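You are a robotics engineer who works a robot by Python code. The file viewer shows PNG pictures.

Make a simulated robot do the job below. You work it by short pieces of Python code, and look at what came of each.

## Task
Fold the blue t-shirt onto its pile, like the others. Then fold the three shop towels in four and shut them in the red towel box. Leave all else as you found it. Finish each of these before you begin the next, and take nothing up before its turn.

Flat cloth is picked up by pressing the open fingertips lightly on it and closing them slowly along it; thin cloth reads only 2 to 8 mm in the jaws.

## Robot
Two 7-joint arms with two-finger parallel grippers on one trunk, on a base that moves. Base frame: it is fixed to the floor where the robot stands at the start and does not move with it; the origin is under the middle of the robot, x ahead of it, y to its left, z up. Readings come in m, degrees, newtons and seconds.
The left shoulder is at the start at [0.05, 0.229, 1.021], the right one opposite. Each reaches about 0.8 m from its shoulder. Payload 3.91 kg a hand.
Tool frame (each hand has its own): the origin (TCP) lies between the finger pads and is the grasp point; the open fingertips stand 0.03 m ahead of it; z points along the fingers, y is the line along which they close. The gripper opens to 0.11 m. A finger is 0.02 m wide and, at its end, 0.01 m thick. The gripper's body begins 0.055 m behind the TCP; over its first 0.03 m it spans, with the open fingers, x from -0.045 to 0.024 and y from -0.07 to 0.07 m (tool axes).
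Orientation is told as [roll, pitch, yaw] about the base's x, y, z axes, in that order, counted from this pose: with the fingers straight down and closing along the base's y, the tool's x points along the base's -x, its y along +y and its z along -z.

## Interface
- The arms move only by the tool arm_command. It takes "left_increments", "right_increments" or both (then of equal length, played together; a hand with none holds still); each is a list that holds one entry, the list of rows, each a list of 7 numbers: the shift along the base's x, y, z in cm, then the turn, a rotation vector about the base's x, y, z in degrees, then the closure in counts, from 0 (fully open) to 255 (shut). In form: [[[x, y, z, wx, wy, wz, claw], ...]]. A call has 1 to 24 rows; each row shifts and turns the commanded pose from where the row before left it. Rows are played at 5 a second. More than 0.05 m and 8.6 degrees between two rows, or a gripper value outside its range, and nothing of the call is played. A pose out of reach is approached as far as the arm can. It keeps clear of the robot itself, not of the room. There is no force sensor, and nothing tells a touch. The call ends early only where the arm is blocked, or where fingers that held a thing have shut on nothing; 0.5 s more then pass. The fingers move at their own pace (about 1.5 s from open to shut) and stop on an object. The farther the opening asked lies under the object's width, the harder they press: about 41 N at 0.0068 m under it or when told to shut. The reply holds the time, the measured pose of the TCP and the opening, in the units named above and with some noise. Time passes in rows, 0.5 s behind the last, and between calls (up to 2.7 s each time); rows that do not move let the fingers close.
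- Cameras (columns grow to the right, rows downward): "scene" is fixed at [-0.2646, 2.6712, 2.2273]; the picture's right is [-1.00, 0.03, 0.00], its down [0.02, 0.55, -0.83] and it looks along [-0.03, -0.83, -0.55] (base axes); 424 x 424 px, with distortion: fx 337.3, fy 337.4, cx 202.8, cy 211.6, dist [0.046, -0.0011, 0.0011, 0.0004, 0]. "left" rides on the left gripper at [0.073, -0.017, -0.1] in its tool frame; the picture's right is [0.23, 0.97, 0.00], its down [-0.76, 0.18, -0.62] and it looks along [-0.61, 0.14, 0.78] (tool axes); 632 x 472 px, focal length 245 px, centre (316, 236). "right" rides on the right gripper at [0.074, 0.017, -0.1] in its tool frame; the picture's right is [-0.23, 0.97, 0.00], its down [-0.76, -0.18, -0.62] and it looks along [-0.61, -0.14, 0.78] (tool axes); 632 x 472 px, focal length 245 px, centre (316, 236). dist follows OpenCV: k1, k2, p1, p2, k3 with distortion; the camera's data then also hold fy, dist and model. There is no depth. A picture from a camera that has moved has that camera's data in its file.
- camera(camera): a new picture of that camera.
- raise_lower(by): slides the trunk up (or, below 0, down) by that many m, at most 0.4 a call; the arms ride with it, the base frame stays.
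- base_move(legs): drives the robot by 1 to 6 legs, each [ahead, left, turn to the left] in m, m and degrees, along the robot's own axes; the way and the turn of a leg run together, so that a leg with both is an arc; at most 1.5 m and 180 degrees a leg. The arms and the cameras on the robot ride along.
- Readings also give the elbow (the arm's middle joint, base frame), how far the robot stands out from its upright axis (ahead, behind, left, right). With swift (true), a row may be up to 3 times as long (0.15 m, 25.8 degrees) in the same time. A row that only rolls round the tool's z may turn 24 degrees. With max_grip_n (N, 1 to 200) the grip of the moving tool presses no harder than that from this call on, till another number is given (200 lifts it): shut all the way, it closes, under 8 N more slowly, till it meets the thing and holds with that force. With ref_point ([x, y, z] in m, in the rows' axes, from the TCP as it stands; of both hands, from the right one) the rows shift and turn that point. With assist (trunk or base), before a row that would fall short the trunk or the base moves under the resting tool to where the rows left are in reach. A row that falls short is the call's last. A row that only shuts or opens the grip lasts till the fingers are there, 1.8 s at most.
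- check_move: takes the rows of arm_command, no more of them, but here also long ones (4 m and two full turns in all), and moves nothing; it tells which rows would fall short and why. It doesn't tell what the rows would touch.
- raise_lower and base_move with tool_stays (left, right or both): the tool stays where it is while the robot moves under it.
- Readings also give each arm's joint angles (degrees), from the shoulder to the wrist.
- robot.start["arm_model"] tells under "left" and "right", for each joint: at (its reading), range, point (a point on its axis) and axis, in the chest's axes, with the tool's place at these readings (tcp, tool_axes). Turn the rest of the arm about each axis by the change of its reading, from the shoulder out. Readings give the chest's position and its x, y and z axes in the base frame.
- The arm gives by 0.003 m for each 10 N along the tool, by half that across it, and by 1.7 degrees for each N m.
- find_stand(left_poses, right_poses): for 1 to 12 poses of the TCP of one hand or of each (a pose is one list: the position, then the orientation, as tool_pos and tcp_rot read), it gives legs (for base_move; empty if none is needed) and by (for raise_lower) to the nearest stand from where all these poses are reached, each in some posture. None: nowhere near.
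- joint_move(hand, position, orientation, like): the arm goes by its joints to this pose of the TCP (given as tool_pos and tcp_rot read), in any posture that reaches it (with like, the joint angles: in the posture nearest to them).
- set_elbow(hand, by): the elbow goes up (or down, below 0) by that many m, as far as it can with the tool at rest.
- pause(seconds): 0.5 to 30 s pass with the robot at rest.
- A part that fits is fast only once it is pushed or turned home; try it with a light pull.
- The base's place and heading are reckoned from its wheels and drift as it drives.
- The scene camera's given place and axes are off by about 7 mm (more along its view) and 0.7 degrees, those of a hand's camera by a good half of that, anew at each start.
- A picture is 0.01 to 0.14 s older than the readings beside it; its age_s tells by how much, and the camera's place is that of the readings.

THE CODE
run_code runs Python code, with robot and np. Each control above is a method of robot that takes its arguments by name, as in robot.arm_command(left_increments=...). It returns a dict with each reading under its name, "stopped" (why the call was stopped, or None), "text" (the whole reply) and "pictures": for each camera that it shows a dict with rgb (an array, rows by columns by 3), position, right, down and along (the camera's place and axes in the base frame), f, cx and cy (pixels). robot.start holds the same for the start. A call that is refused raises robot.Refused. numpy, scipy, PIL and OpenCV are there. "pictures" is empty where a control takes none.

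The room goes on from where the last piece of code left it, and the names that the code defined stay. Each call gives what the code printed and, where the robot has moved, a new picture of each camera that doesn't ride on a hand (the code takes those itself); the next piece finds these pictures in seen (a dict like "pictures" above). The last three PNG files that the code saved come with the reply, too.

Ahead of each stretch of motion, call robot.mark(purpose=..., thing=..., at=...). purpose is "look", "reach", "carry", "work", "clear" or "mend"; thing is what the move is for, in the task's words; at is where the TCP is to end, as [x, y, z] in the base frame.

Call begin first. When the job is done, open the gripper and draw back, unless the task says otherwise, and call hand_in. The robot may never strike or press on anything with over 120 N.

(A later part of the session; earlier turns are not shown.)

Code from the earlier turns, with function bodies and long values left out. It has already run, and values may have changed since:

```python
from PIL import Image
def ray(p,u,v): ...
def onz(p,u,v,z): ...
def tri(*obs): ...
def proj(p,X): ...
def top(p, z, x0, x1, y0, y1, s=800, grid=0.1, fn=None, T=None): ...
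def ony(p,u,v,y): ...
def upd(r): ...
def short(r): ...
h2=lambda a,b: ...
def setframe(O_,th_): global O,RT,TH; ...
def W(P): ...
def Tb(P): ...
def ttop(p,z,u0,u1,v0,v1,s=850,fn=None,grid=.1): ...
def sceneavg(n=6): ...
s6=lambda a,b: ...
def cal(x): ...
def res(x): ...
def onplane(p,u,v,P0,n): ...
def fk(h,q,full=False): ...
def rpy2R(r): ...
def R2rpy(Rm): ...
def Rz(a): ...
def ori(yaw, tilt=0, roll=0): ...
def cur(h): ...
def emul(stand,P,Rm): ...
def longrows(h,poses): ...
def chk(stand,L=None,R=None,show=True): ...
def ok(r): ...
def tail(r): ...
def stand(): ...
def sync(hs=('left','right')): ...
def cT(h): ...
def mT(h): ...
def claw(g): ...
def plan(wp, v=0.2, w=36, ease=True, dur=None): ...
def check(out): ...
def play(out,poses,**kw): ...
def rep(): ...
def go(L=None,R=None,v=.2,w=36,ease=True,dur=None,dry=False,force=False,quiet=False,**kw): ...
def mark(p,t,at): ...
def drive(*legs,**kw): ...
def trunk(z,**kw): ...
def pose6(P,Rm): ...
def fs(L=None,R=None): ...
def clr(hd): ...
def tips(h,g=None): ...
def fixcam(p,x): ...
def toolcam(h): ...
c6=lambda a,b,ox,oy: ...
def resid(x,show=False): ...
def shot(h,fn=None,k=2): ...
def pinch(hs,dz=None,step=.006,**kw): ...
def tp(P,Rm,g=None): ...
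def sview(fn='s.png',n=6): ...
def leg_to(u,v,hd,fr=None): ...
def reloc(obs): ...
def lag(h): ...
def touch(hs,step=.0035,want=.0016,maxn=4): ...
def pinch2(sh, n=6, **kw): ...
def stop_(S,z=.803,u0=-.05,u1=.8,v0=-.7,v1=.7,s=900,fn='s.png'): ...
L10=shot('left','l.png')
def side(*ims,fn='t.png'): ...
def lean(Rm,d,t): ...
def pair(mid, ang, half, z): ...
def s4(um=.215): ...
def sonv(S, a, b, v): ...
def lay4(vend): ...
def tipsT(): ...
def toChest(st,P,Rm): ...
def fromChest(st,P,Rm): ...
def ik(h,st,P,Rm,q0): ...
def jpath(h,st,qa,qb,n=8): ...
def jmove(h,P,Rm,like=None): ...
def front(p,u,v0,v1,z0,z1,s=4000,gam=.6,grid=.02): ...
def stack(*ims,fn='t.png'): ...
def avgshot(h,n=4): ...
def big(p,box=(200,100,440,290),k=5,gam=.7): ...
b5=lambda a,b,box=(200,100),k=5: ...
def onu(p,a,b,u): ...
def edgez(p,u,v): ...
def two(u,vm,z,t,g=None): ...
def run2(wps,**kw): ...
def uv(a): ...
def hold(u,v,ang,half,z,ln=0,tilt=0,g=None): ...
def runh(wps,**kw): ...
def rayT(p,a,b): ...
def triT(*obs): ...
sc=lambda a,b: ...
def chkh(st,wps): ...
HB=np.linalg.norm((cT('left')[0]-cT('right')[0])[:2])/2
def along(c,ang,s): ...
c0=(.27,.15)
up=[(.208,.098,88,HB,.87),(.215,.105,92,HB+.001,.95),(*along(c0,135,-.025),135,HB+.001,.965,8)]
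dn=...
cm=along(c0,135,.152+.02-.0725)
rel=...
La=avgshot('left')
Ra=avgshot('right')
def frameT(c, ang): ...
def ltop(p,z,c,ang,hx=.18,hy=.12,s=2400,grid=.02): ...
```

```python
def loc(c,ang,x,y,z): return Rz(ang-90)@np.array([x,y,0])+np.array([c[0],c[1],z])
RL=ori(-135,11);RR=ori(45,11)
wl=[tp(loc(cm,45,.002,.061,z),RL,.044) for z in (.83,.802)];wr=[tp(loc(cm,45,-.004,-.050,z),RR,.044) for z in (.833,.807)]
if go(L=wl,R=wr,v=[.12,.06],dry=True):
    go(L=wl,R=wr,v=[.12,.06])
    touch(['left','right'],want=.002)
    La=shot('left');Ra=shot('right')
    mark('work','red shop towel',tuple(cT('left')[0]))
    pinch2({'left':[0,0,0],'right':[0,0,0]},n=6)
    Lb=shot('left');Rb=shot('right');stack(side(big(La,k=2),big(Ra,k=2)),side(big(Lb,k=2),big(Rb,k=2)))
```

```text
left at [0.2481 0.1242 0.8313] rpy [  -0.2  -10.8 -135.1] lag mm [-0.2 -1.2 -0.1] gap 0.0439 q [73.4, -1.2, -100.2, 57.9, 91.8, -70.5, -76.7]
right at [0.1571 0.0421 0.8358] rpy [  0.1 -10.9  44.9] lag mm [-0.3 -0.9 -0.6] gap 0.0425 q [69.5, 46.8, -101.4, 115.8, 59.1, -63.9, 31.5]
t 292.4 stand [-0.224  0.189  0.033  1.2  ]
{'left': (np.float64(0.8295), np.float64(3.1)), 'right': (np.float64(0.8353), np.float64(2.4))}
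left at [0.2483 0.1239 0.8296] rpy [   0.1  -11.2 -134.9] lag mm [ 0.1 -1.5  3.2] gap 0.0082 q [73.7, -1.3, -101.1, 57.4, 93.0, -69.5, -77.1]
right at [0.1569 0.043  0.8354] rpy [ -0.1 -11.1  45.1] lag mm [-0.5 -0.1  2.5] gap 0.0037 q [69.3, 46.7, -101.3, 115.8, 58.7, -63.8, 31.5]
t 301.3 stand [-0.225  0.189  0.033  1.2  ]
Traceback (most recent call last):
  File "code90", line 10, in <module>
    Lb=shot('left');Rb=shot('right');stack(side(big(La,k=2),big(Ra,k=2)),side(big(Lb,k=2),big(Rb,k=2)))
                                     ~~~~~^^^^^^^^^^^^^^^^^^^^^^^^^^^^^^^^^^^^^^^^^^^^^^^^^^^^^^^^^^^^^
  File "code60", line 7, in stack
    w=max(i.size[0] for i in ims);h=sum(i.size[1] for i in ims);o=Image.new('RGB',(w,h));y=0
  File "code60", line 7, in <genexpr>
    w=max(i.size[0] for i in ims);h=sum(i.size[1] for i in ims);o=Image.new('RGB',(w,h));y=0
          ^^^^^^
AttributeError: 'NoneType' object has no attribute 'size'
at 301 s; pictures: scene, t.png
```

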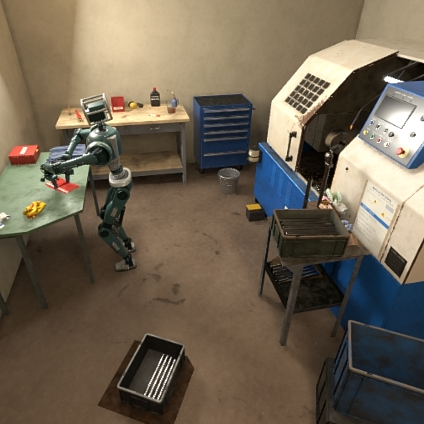

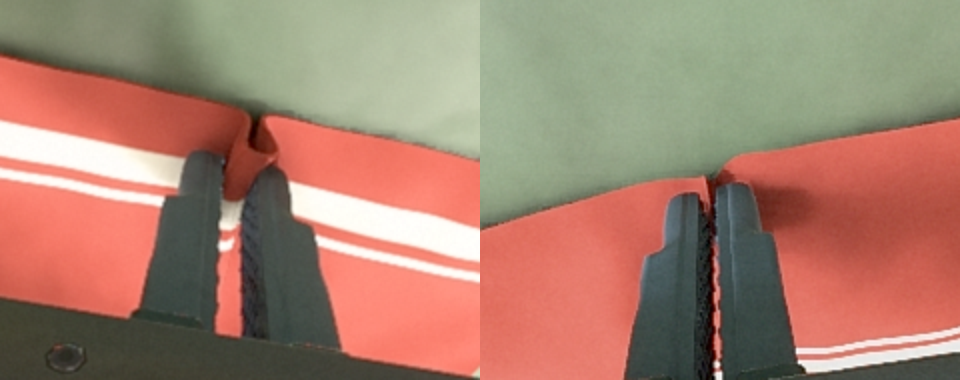

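```python
def tipP(h):
    p,Rm=cT(h);return p+.03*Rm[:,2]
a,b=tipP('left'),tipP('right');H2=np.linalg.norm((a-b)[:2])/2;m2=(a+b)/2;an=np.degrees(np.arctan2(*(a-b)[1::-1]));print(H2,m2,an)
mark('work','red shop towel',(a[0],a[1],.98))
runh([(m2[0],m2[1],45,H2,.85,0,11),(m2[0],m2[1]-.003,47,H2,.955,0,11)],v=.13)
La=shot('left');Ra=shot('right');side(big(La,(160,20,480,290),k=2),big(Ra,(160,20,480,290),k=2));S1=sview()
```

```text
0.055581021940946704 [0.2028 0.0842 0.8003] 41.90594194108287
left at [0.2444 0.1251 0.9855] rpy [   0.   -10.9 -132.8] lag mm [-0.3 -1.   1.1] gap 0.0082 q [88.5, 4.1, -93.1, 71.7, 99.6, -82.0, -66.2]
right at [0.1604 0.0354 0.9889] rpy [  0.1 -11.   46.8] lag mm [-0.6 -1.   0.5] gap 0.0037 q [86.2, 52.2, -90.7, 125.6, 81.0, -78.5, 27.2]
t 303.6 stand [-0.224  0.189  0.033  1.199]
at 305 s; pictures: scene, t.png, s.png
```

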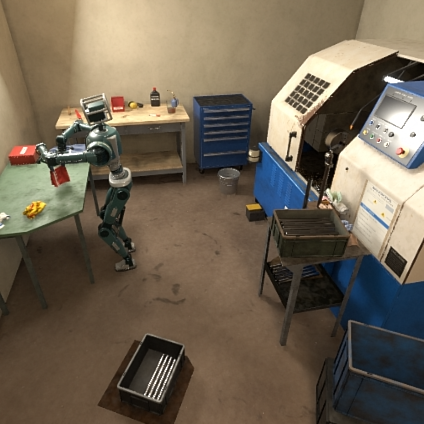

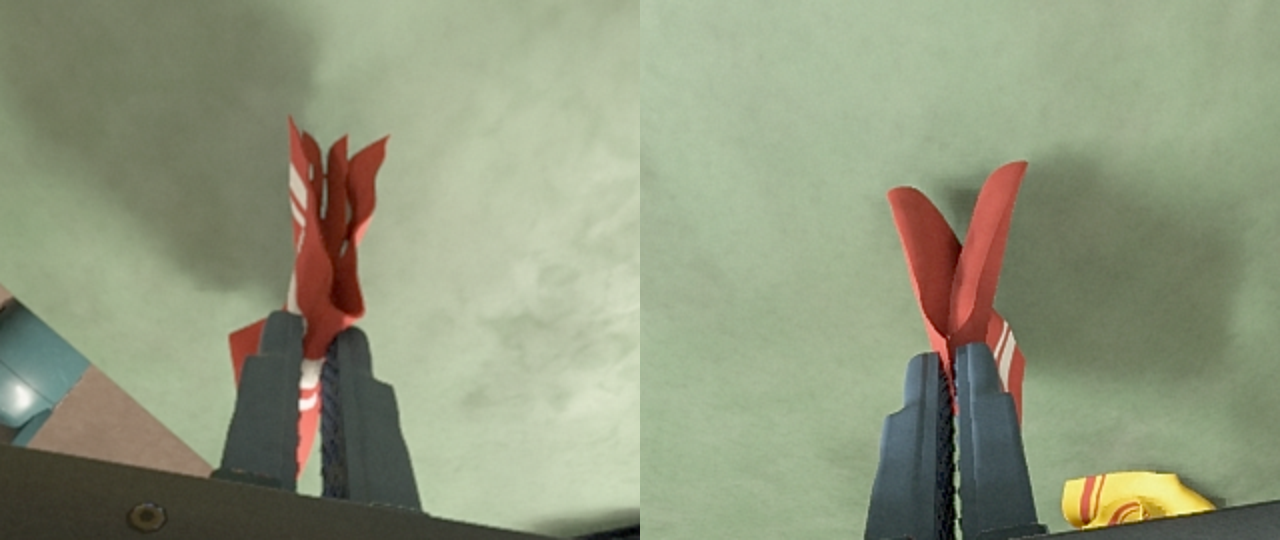

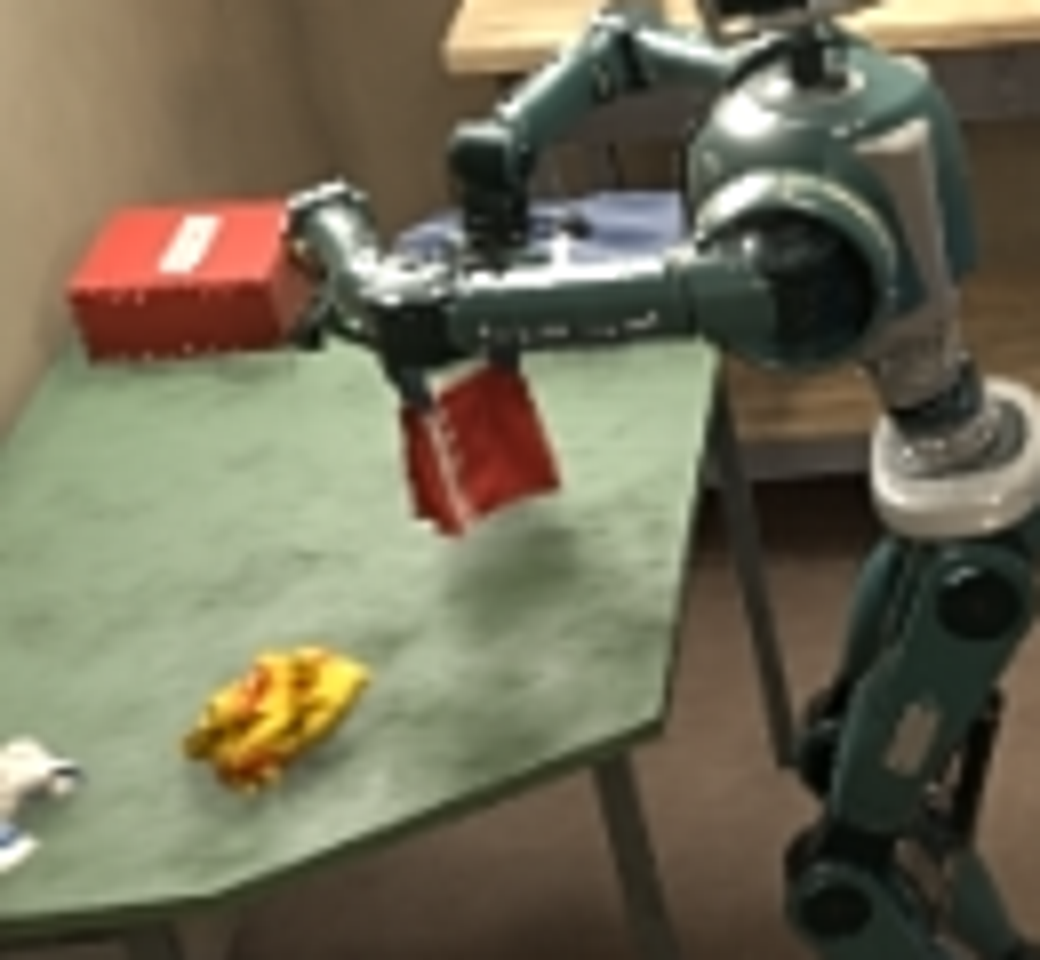

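```python
vp=-.035
wps=[(.265,.03,70,H2,.955,4,11),(.29,vp,90,H2,.935,8,11),(.235,vp,90,H2,.91,10,11),(.165,vp,90,H2,.862,13,11),(.11,vp,90,H2,.822,15,11),(.085,vp,90,H2,.808,15,11)]
if runh(wps,v=.15,w=40,dry=True):
    mark('carry','red shop towel',(.08,vp+H2,.838))
    runh(wps,v=[.17,.15,.13,.13,.13,.1],w=40)
    La=shot('left');Ra=shot('right');side(Image.fromarray(La['rgb']),Image.fromarray(Ra['rgb']),fn='a.png');S1=sview()
```

```text
left at [0.0776 0.0228 0.8387] rpy [ 15.5 -11.2 -92.9] lag mm [ 0.3 -3.5  2.3] gap 0.0031 q [78.4, -13.9, -115.2, 93.0, 56.4, -64.8, 28.6]
right at [ 0.0772 -0.0964  0.8409] rpy [-15.5 -10.9  93.3] lag mm [-0.2 -0.1  0.5] gap 0.0041 q [60.4, 83.1, -102.4, 131.8, 47.8, -45.3, -29.1]
t 308.5 stand [-0.224  0.189  0.033  1.199]
at 309 s; pictures: scene, a.png, s.png
```

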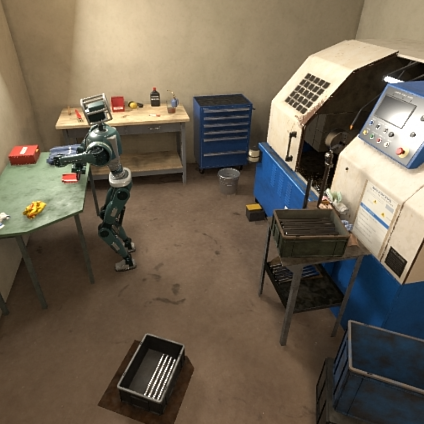

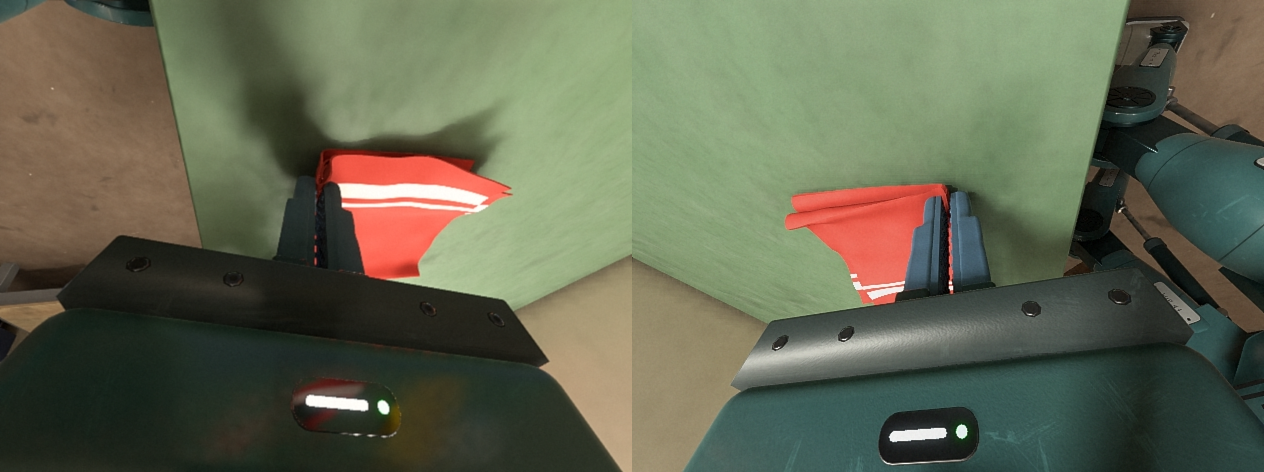

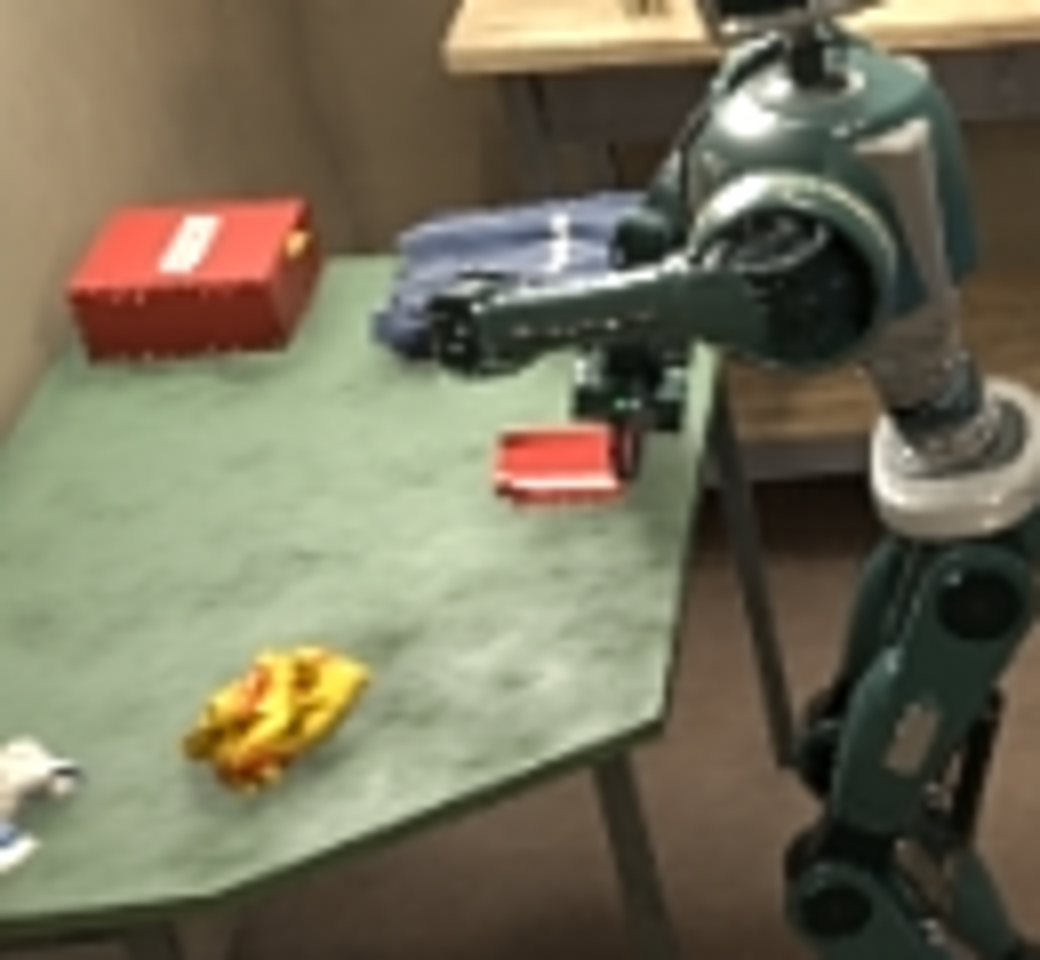

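```python
mark('clear','red shop towel',(.12,vp+.08,.94))
runh([(.07,vp,90,H2,.81,12,11,.036),(.062,vp,90,H2+.005,.845,6,10,.04),(.125,vp+.005,90,.08,.91,0,5,.04)],v=.15,dur=[.7,0,0])
La=avgshot('left');Ra=avgshot('right')
side(ltop(La,.808,(.14,vp),90,.11,.11),ltop(Ra,.81,(.14,vp),90,.11,.11))
side(big(La,(160,60,480,290),k=2),big(Ra,(160,60,480,290),k=2),fn='a.png')
```

```text
left at [0.1243 0.0519 0.941 ] rpy [ -0.3  -5.  -90.1] lag mm [-0.7 -0.7  1.1] gap 0.0398 q [86.9, -6.2, -99.6, 88.3, 87.0, -75.6, 4.9]
right at [ 0.1242 -0.1127  0.9438] rpy [-0.1 -5.2 90.3] lag mm [-0.8 -0.1 -0.1] gap 0.0391 q [80.0, 77.2, -92.9, 124.8, 84.4, -77.1, -42.5]
t 311.0 stand [-0.224  0.189  0.028  1.2  ]
at 311 s; pictures: scene, t.png, a.png
```

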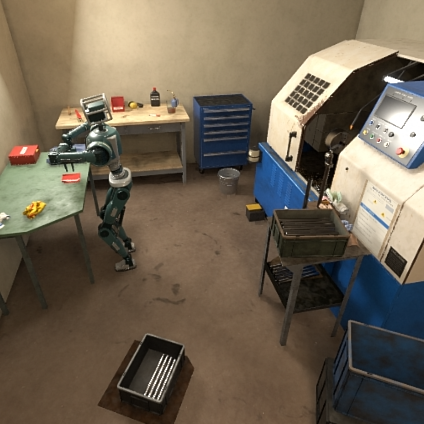

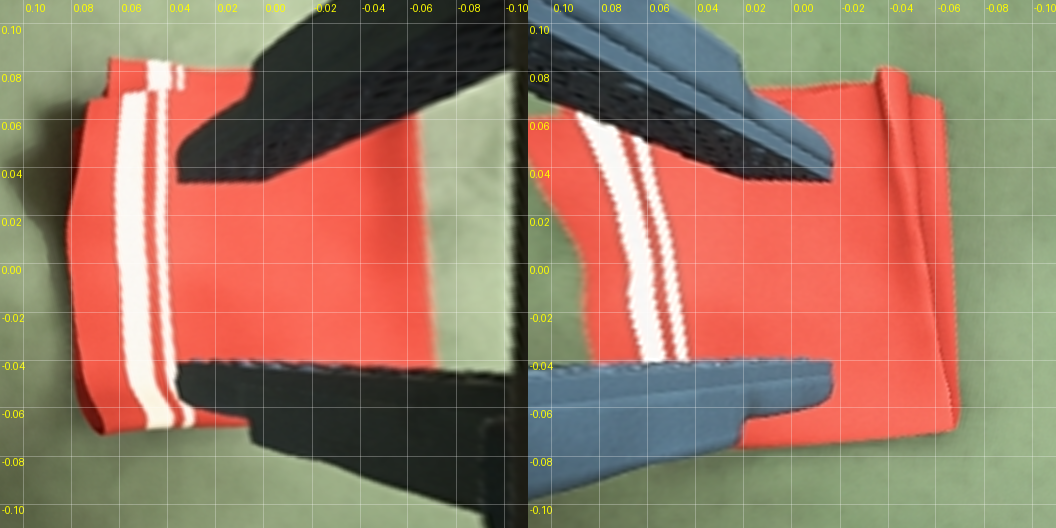

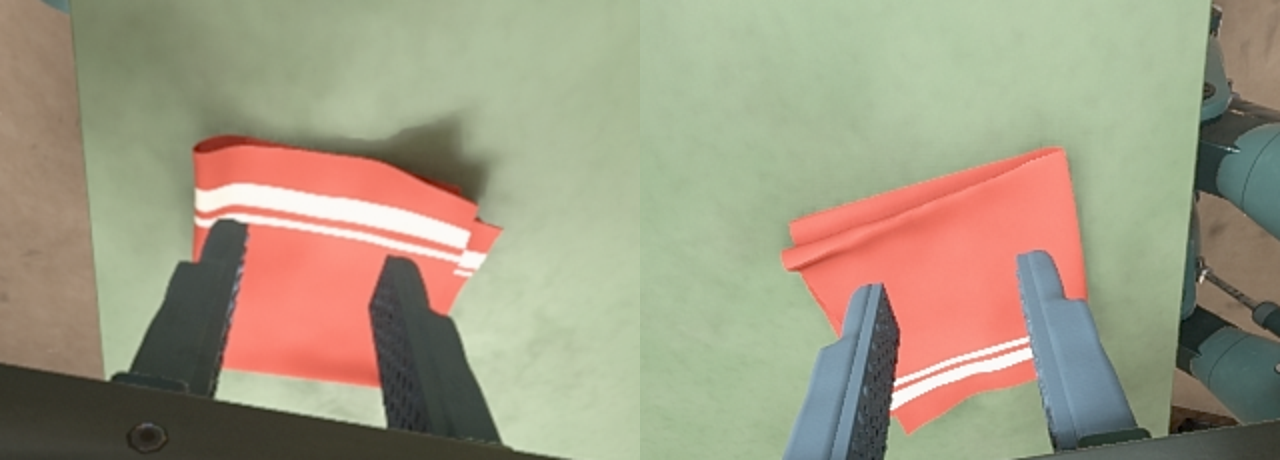

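```python
side(big(La,(230,100,430,220),k=4),big(Ra,(210,110,400,290),k=3))
print(triT((La,160+503/2-.25,60+229/2-.25),(Ra,160+265/2-.25,60+433/2-.25)))
print(triT((La,160+477/2-.25,60+204/2-.25),(Ra,160+265/2-.25,60+433/2-.25)))
S1=sview()
for st in [(-.222,.40,0,1.2),(-.222,.36,0,1.2)]:
    r=chk(st,L=[((.3,st[1]+.1,1.0),ori(-90)),((.35,.51,.92),ori(-90)),((.35,.51,.85),ori(-90))],R=[((.3,st[1]-.1,1.0),ori(80)),((.335,.315,.9),ori(45)),((.335,.315,.835),ori(45))],show=False)
    print(st,ok(r),r['text'][:400] if r and not ok(r) else '')
```

```text
(array([0.1972, 0.0463, 0.844 ]), [0.0095, 0.0095])
(array([0.1924, 0.0505, 0.8371]), [0.0024, 0.0024])
(-0.222, 0.4, 0, 1.2) True 
(-0.222, 0.36, 0, 1.2) True
at 311 s; pictures: scene, t.png, s.png
```

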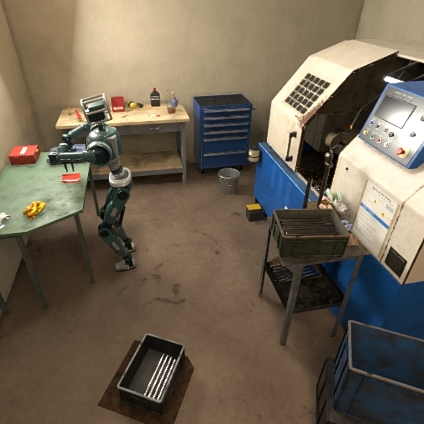

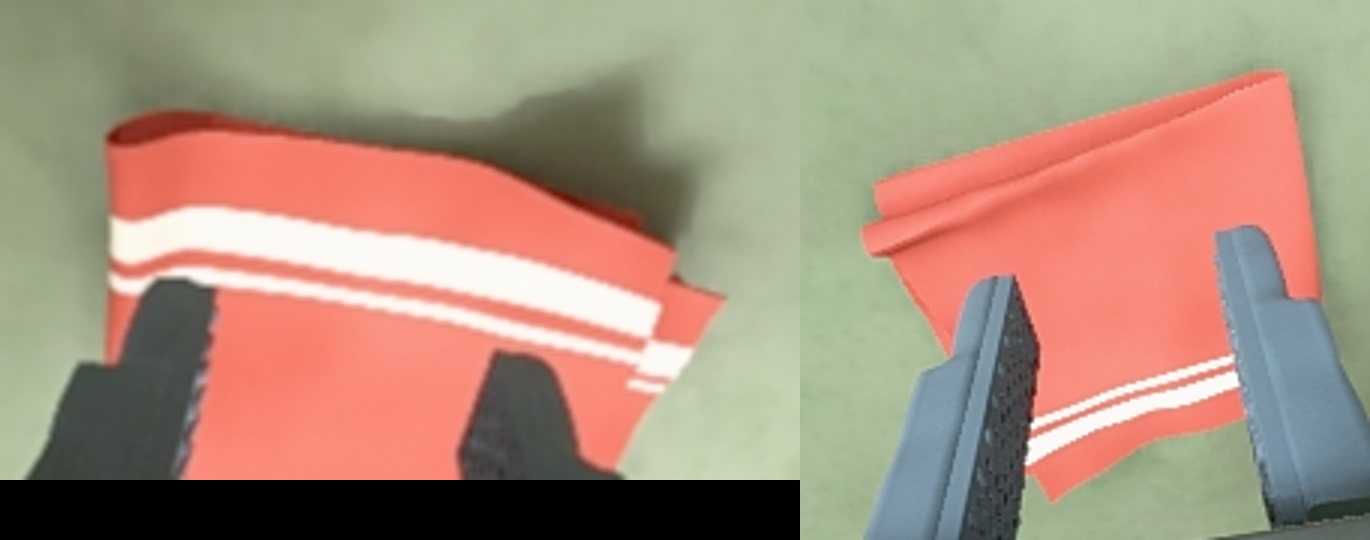

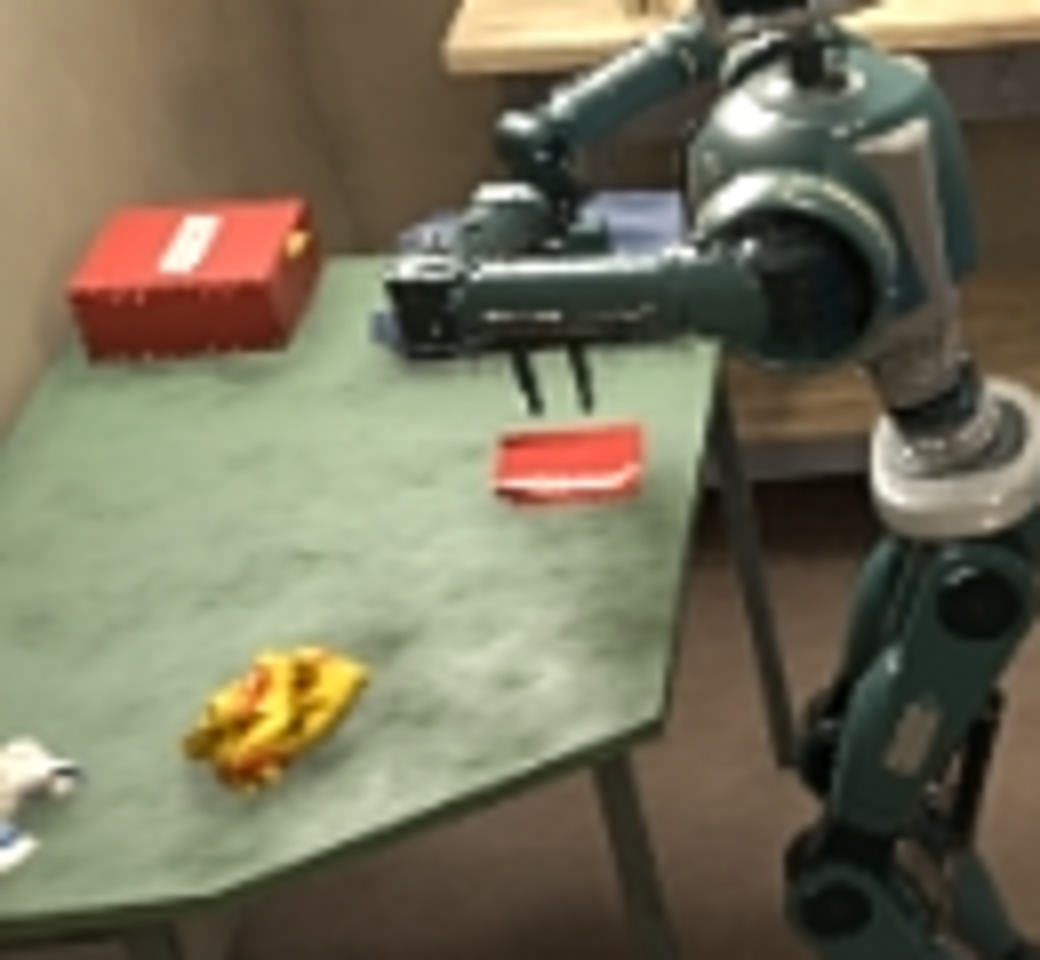

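```python
mark('reach','yellow shop towel',(.34,.51,.96))
drive(leg_to(-.222,.37,0))
go(L=[((.24,.40,.97),ori(-90),.04),((.34,.515,.96),ori(-90),.04)],R=[((.22,.19,.95),ori(65),.04),((.333,.318,.925),ori(42),.038)],v=.22,w=40)
La=avgshot('left');Ra=avgshot('right')
Image.fromarray(La['rgb']).resize((1264,944),Image.BICUBIC).save('l.png')
Image.fromarray(Ra['rgb']).resize((1264,944),Image.BICUBIC).save('r.png')
side(ttop(La,.83,.23,.47,.27,.61,s=1800,grid=.05),ttop(Ra,.803,.23,.47,.27,.61,s=1800,grid=.05))
```

```text
BASE t: 316.9
left_tool_pos: [0.7359, 0.2445, 0.9405]
left_tcp_rot: [-0.2, -5.0, -77.2]
left_finger_gap: 0.0398
left_joint angles: [86.9, -6.2, -99.6, 88.3, 86.9, -75.6, 5.0]
left_elbow: [0.6729, 0.5509, 1.18]
right_tool_pos: [0.7723, 0.0839, 0.944]
right_tcp_rot: [-0.1, -5.1, 103.1]
right_finger_gap: 0.0391
right_joint angles: [80.0, 77.2, -92.8, 124.9, 84.3, -77.1, -42.5]
right_elbow: [0.616, -0.183, 1.1831]
trunk travel left (down, up): [-0.419, 0.084]
robot x, y, heading: [0.3638, 0.2981, 13.0]
stands out: [0.41, 0.3, 0.3, 0.59]
chest position: [0.3656, 0.3006, 1.1997]
chest axes: [[0.9748, 0.2233, 0.0], [-0.2233, 0.9748, 0.0], [0.0, 0.0, 1.0]]
stopped in leg 1: the robot was blocked (the scanner: something stands in the base's way); the commanded pose is now the measured one
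stand [-0.223  0.32   0.297  1.2  ]
left at [0.3396 0.5152 0.9597] rpy [ -0.1   0.1 -89.9] lag mm [-0.4  0.2 -0.3] gap 0.0398 q [90.0, 30.7, -99.7, 71.8, 93.0, -80.9, -49.3]
right at [0.3324 0.3179 0.9248] rpy [-0.2  0.1 42.1] lag mm [-0.6 -0.1 -0.2] gap 0.0391 q [80.2, 3.5, -89.5, 55.3, 81.8, -84.5, 10.4]
t 319.6 stand [-0.223  0.32   0.292  1.2  ]
at 320 s; pictures: scene, l.png, r.png, t.png
```

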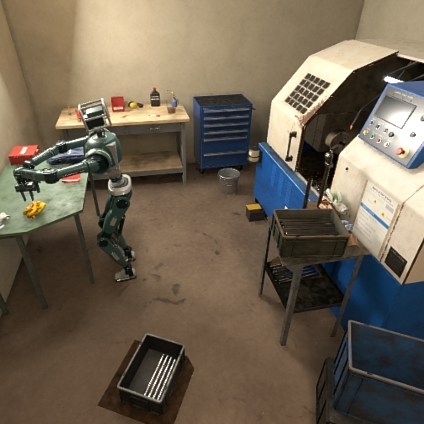

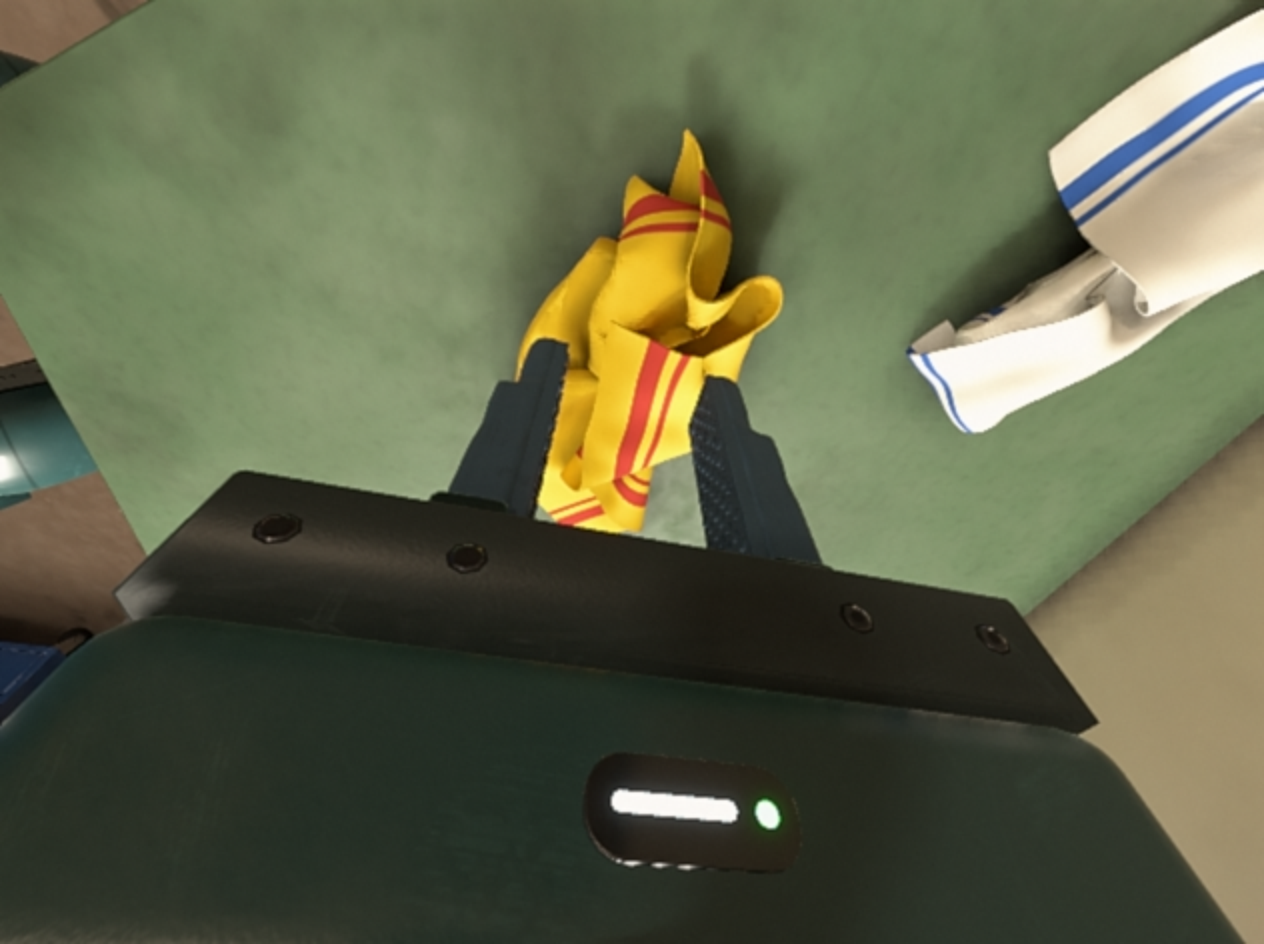

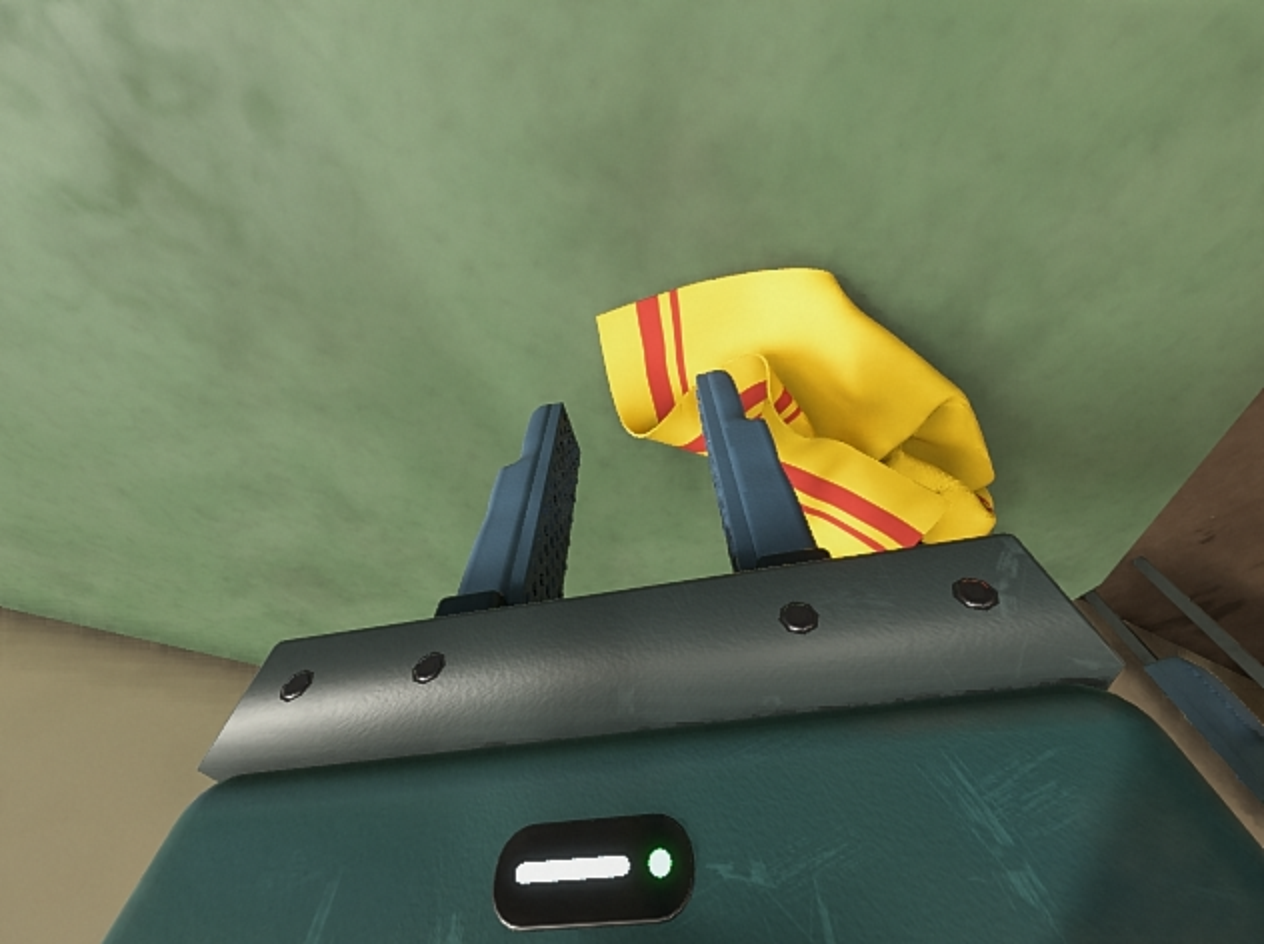

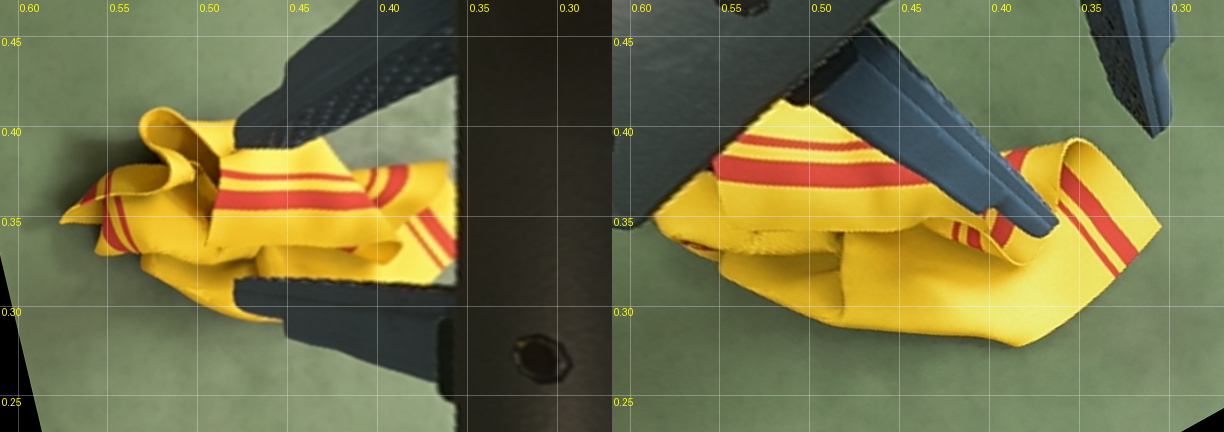

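```python
side(big(La,(260,120,400,270),k=5),big(Ra,(380,190,510,290),k=6))
print(triT((La,*h2(612,321)),(Ra,*h2(946,499))))
print(triT((La,*h2(649,338)),(Ra,*h2(922,538))))
print(triT((La,*h2(687,128)),(L10,0,0)) if 0 else '')
print(Tb(onz(Ra,*h2(596,317),.804)),Tb(onz(Ra,*h2(625,425),.806)),Tb(onz(Ra,*h2(678,289),.804)))
```

```text
(array([0.3322, 0.4991, 0.8366]), [0.0017, 0.0017])
(array([0.3513, 0.4988, 0.8469]), [0.0002, 0.0002])

[0.3443 0.305  0.804 ] [0.3881 0.344  0.806 ] [0.3154 0.331  0.804 ]
at 320 s; pictures: t.png
```

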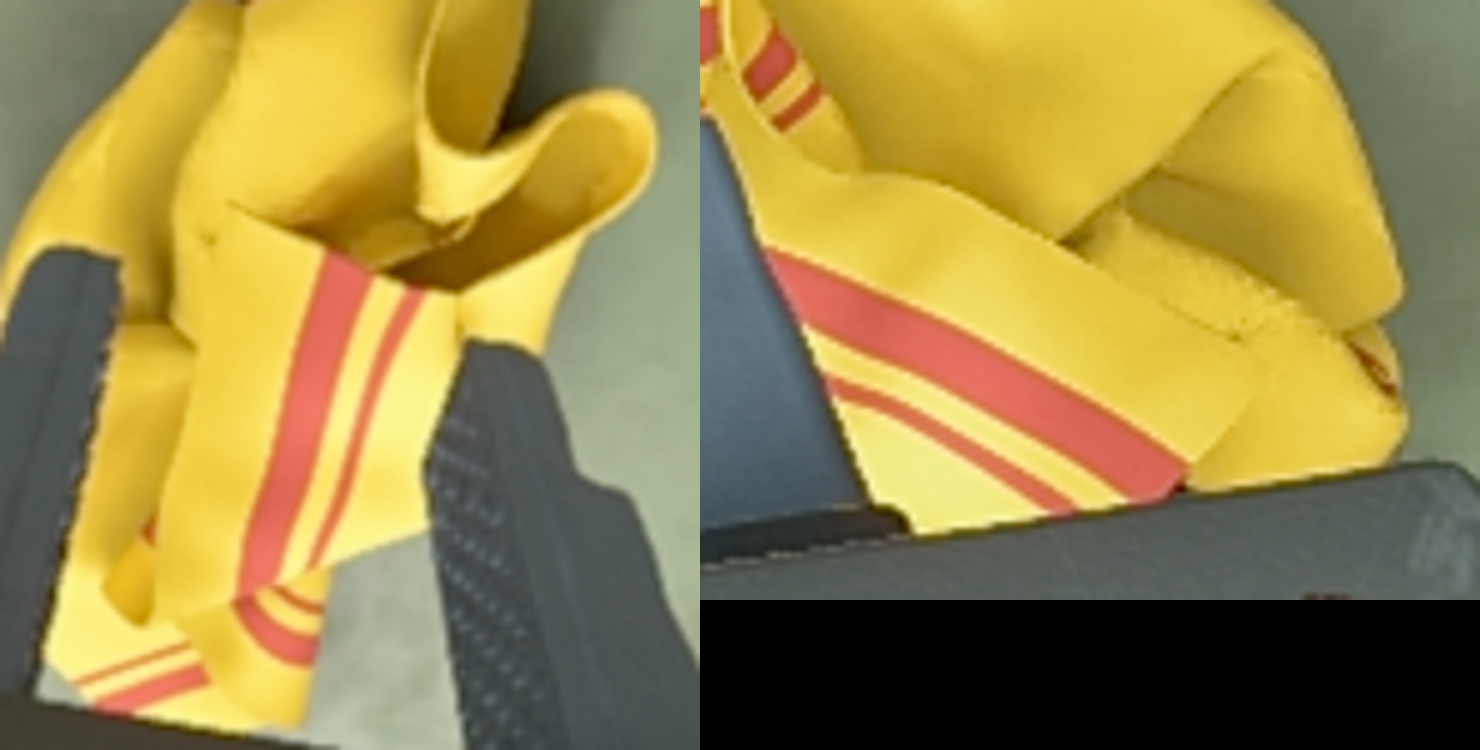

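```python
def onlineplane(p1,a,b,p2,q):
    o,d1=rayT(p1,*a);_,d2=rayT(p1,*b);n=np.cross(d1,d2);o2,d=rayT(p2,*q);return o2+d*((o-o2)@n)/(d@n)
lb=lambda x,y:(260+x/5-.4,120+y/5-.4); rb=lambda x,y:(380+(x-700)/6-.42,190+y/6-.42)
for q in [(1235,340),(1150,298),(1062,243),(1000,212),(930,181),(880,172)]:
    print('hem',onlineplane(La,lb(215,245),lb(160,560),Ra,rb(*q)).round(4))
for q in [(1180,463),(1050,378),(900,302),(780,250)]:
    print('wide',onlineplane(La,lb(328,252),lb(245,520),Ra,rb(*q)).round(4))
for q in [(1060,505),(950,440),(840,390)]:
    print('narrow',onlineplane(La,lb(410,295),lb(335,490),Ra,rb(*q)).round(4))
print('mark',triT((La,*lb(210,238)),(Ra,*rb(1238,336))))
print('rollend',triT((La,*lb(192,348)),(Ra,*rb(1125,205))))
```

```text
hem [0.3324 0.5014 0.8287]
hem [0.3331 0.4812 0.8283]
hem [0.3339 0.464  0.8228]
hem [0.3344 0.4502 0.8224]
hem [0.3349 0.4343 0.8237]
hem [0.3352 0.4211 0.8301]
wide [0.3545 0.5077 0.8368]
wide [0.3548 0.48   0.8285]
wide [0.353  0.4413 0.8318]
wide [0.351  0.4113 0.8387]
narrow [0.3718 0.4948 0.8388]
narrow [0.3712 0.4687 0.8352]
narrow [0.3682 0.4383 0.8408]
mark (array([0.3301, 0.4916, 0.8369]), [0.0014, 0.0014])
rollend (array([0.3275, 0.4636, 0.8263]), [0.0054, 0.0054])
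at 320 s; pictures: none, as the robot has not moved
```

```python
C2=Tb(onz(Ra,*h2(596,317),.804));pb=C2+.012*uv(42)+.016*uv(135)
RS=lean(ori(-90),0,52)
def lowtip(P,Rm,g,gg=None):
    y=Rm[:,1]*np.sign(Rm[2,1]);return tp(np.array(P)+y*g/2,Rm,g if gg is None else gg)
wl=[lowtip((.305,.485,.885),lean(ori(-90),0,35),.032),lowtip((.305,.478,.848),RS,.03)]
wr=[((pb[0],pb[1],.865),ori(43),.038),((pb[0],pb[1],.834),None,None)]
if go(L=wl,R=wr,dry=True):
    mark('reach','yellow shop towel',(pb[0],pb[1],.834))
    go(L=wl,R=wr,v=[.14,.06],w=40)
    touch(['right'])
    Lb=avgshot('left');Rb=avgshot('right')
    Image.fromarray(Lb['rgb']).resize((1264,944),Image.BICUBIC).save('l.png')
    side(big(Lb,(220,100,460,290),k=3),big(Rb,(260,130,540,290),k=3))
```

```text
left at [0.2904 0.4783 0.8784] rpy [ 52.1   0.  -90.1] lag mm [-0.2  0.3  0.1] gap 0.0309 q [74.1, 40.6, -111.0, 110.3, 8.5, -65.5, 12.2]
right at [0.3419 0.3257 0.8358] rpy [ 0.1 -0.1 43.2] lag mm [0.  1.4 1.8] gap 0.036 q [72.3, -4.6, -92.6, 37.6, 80.0, -75.4, 0.9]
t 322.3 stand [-0.223  0.32   0.297  1.199]
{'right': (np.float64(0.8358), np.float64(1.8))}
at 322 s; pictures: scene, l.png, t.png
```

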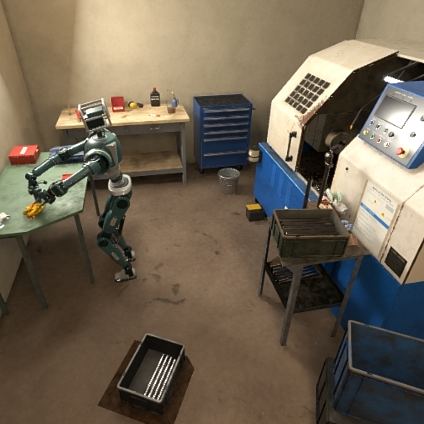

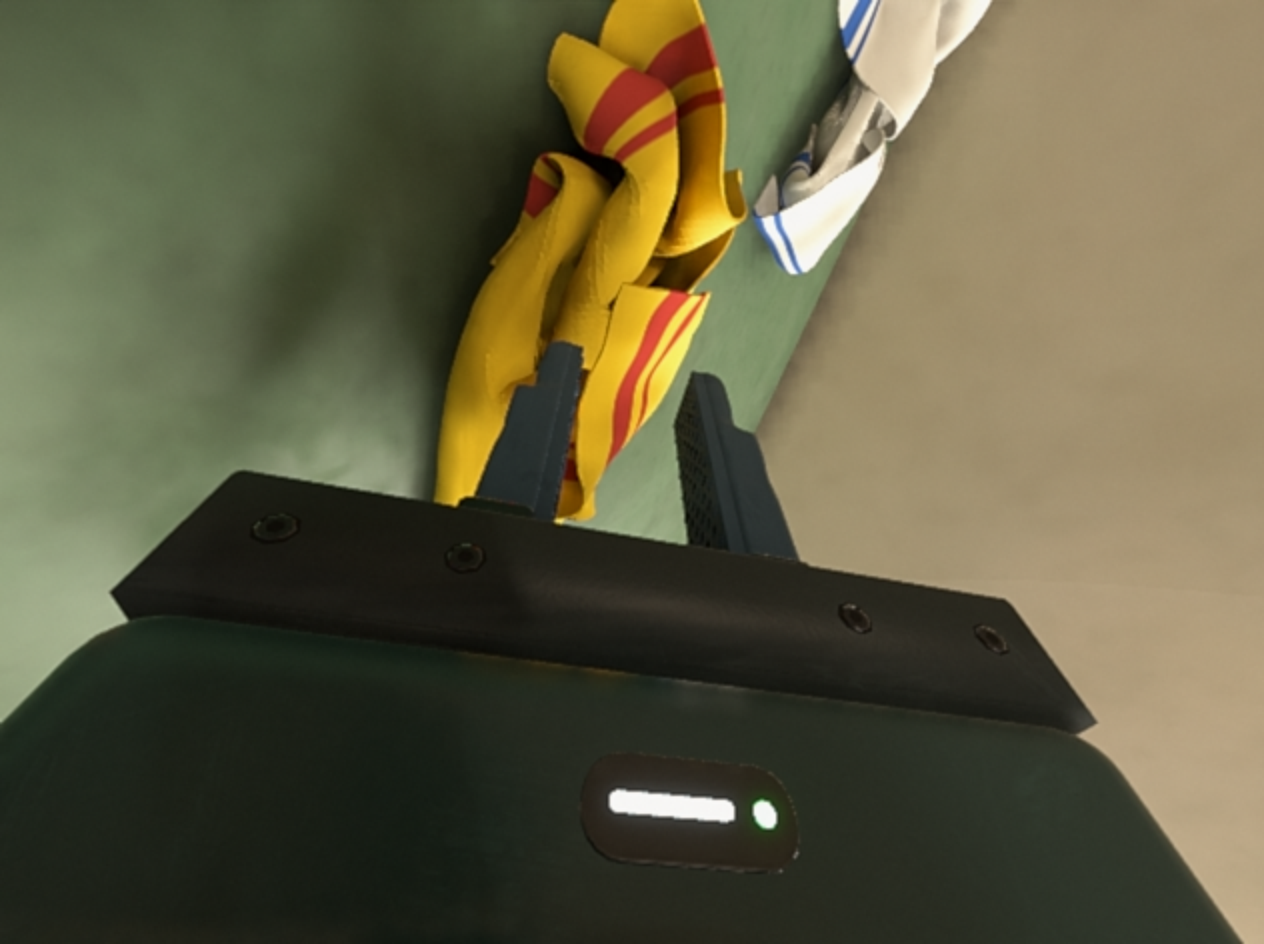

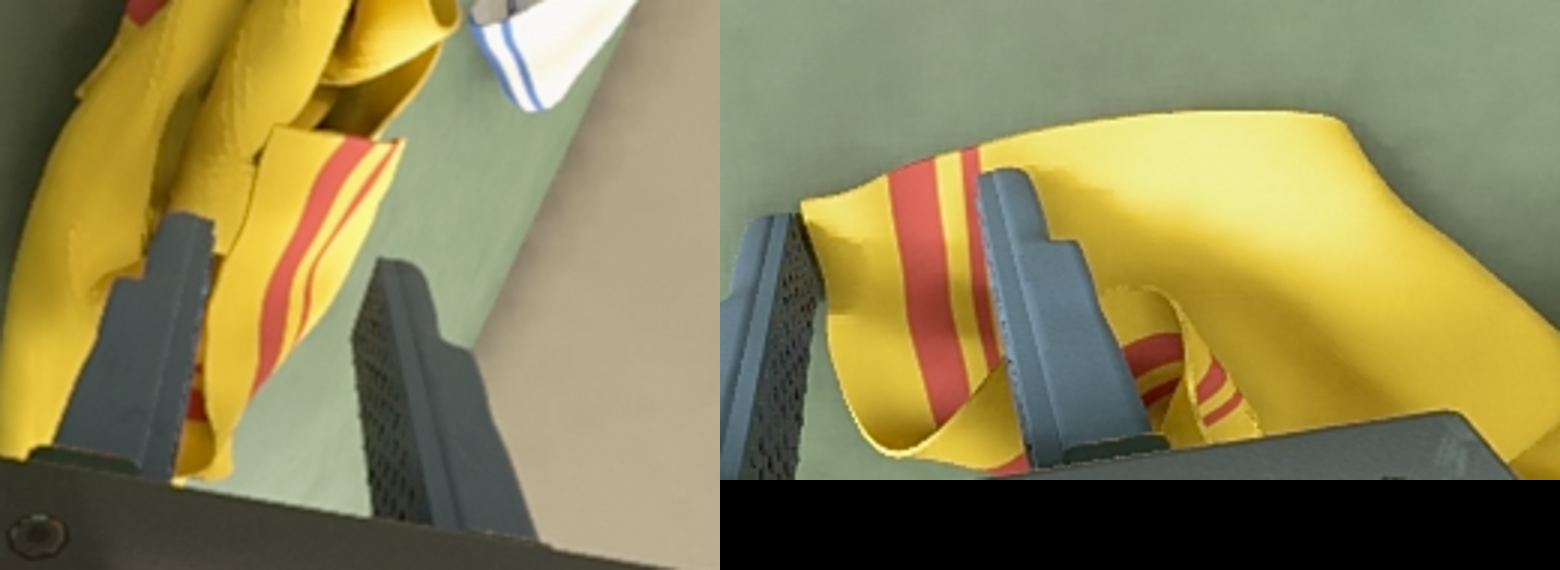

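```python
lb2=lambda x,y:(220+x/3-.33,100+y/3-.33)
print('corner',triT((La,*lb(232,204)),(Lb,*lb2(274,125))))
print('mark',triT((La,*lb(210,238)),(Lb,*lb2(258,157))))
print('wide',triT((La,*lb(328,250)),(Lb,*lb2(349,136))))
print('narrow',triT((La,*lb(412,288)),(Lb,*lb2(394,140))))
for q in [(250,195),(240,232),(222,258),(208,320),(209,380),(220,440)]:
    print('hem',onlineplane(La,lb(212,260),lb(160,560),Lb,lb2(*q)).round(4))
for q in [(335,158),(300,210),(275,260),(260,330)]:
    print('wide',onlineplane(La,lb(325,262),lb(245,520),Lb,lb2(*q)).round(4))
print('C4',triT((La,*h2(687,128)),(Lb,*h2(690,-30))))
print('tip',triT((La,*h2(635,175)),(Lb,*h2(560,33))))
side(big(Lb,(260,120,370,230),k=8,gam=.8))
```

```text
corner (array([0.3342, 0.4977, 0.8346]), [0.0001, 0.0001])
mark (array([0.3315, 0.4904, 0.8342]), [0.0002, 0.0002])
wide (array([0.3531, 0.4963, 0.8427]), [0.0001, 0.0001])
narrow (array([0.3699, 0.4943, 0.846 ]), [0.0002, 0.0002])
hem [0.3329 0.4811 0.8331]
hem [0.3333 0.4712 0.8321]
hem [0.3337 0.4621 0.8281]
hem [0.3345 0.4429 0.8269]
hem [0.335  0.425  0.8308]
hem [0.3354 0.4078 0.8386]
wide [0.3533 0.49   0.8405]
wide [0.3537 0.4738 0.8344]
wide [0.3537 0.4576 0.8306]
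wide [0.3528 0.4359 0.8319]
C4 (array([0.3477, 0.5756, 0.8248]), [0.0019, 0.0019])
tip (array([0.3318, 0.5541, 0.7975]), [0.0, 0.0])
at 322 s; pictures: t.png
```

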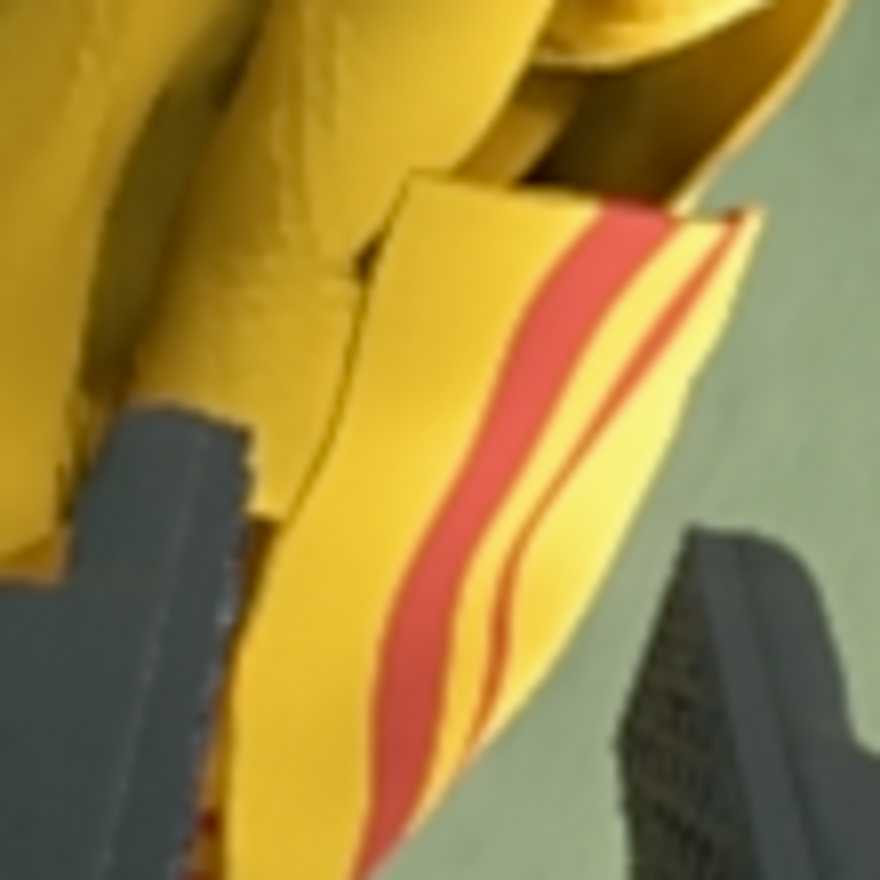

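```python
g=.034
wl=[lowtip((.316,.448,.824),RS,g),lowtip((.328,.446,.817),RS,g),lowtip((.353,.447,.816),RS,g)]
mark('reach','yellow shop towel',tuple(wl[-1][0]))
go(L=wl,v=.06)
Lc=shot('left');side(big(Lc,(220,100,460,290),k=4))
```

```text
left at [0.3399 0.4477 0.8489] rpy [ 52.1   0.1 -90.1] lag mm [0.1 0.7 1. ] gap 0.0337 q [71.9, 30.6, -109.8, 94.4, 10.3, -59.6, 11.7]
right at [0.3425 0.3247 0.8358] rpy [ 0.1 -0.2 43.1] lag mm [0.6 0.3 1.8] gap 0.0384 q [72.3, -4.3, -92.4, 38.0, 79.8, -75.3, 1.1]
t 324.6 stand [-0.223  0.32   0.297  1.198]
at 325 s; pictures: scene, t.png
```

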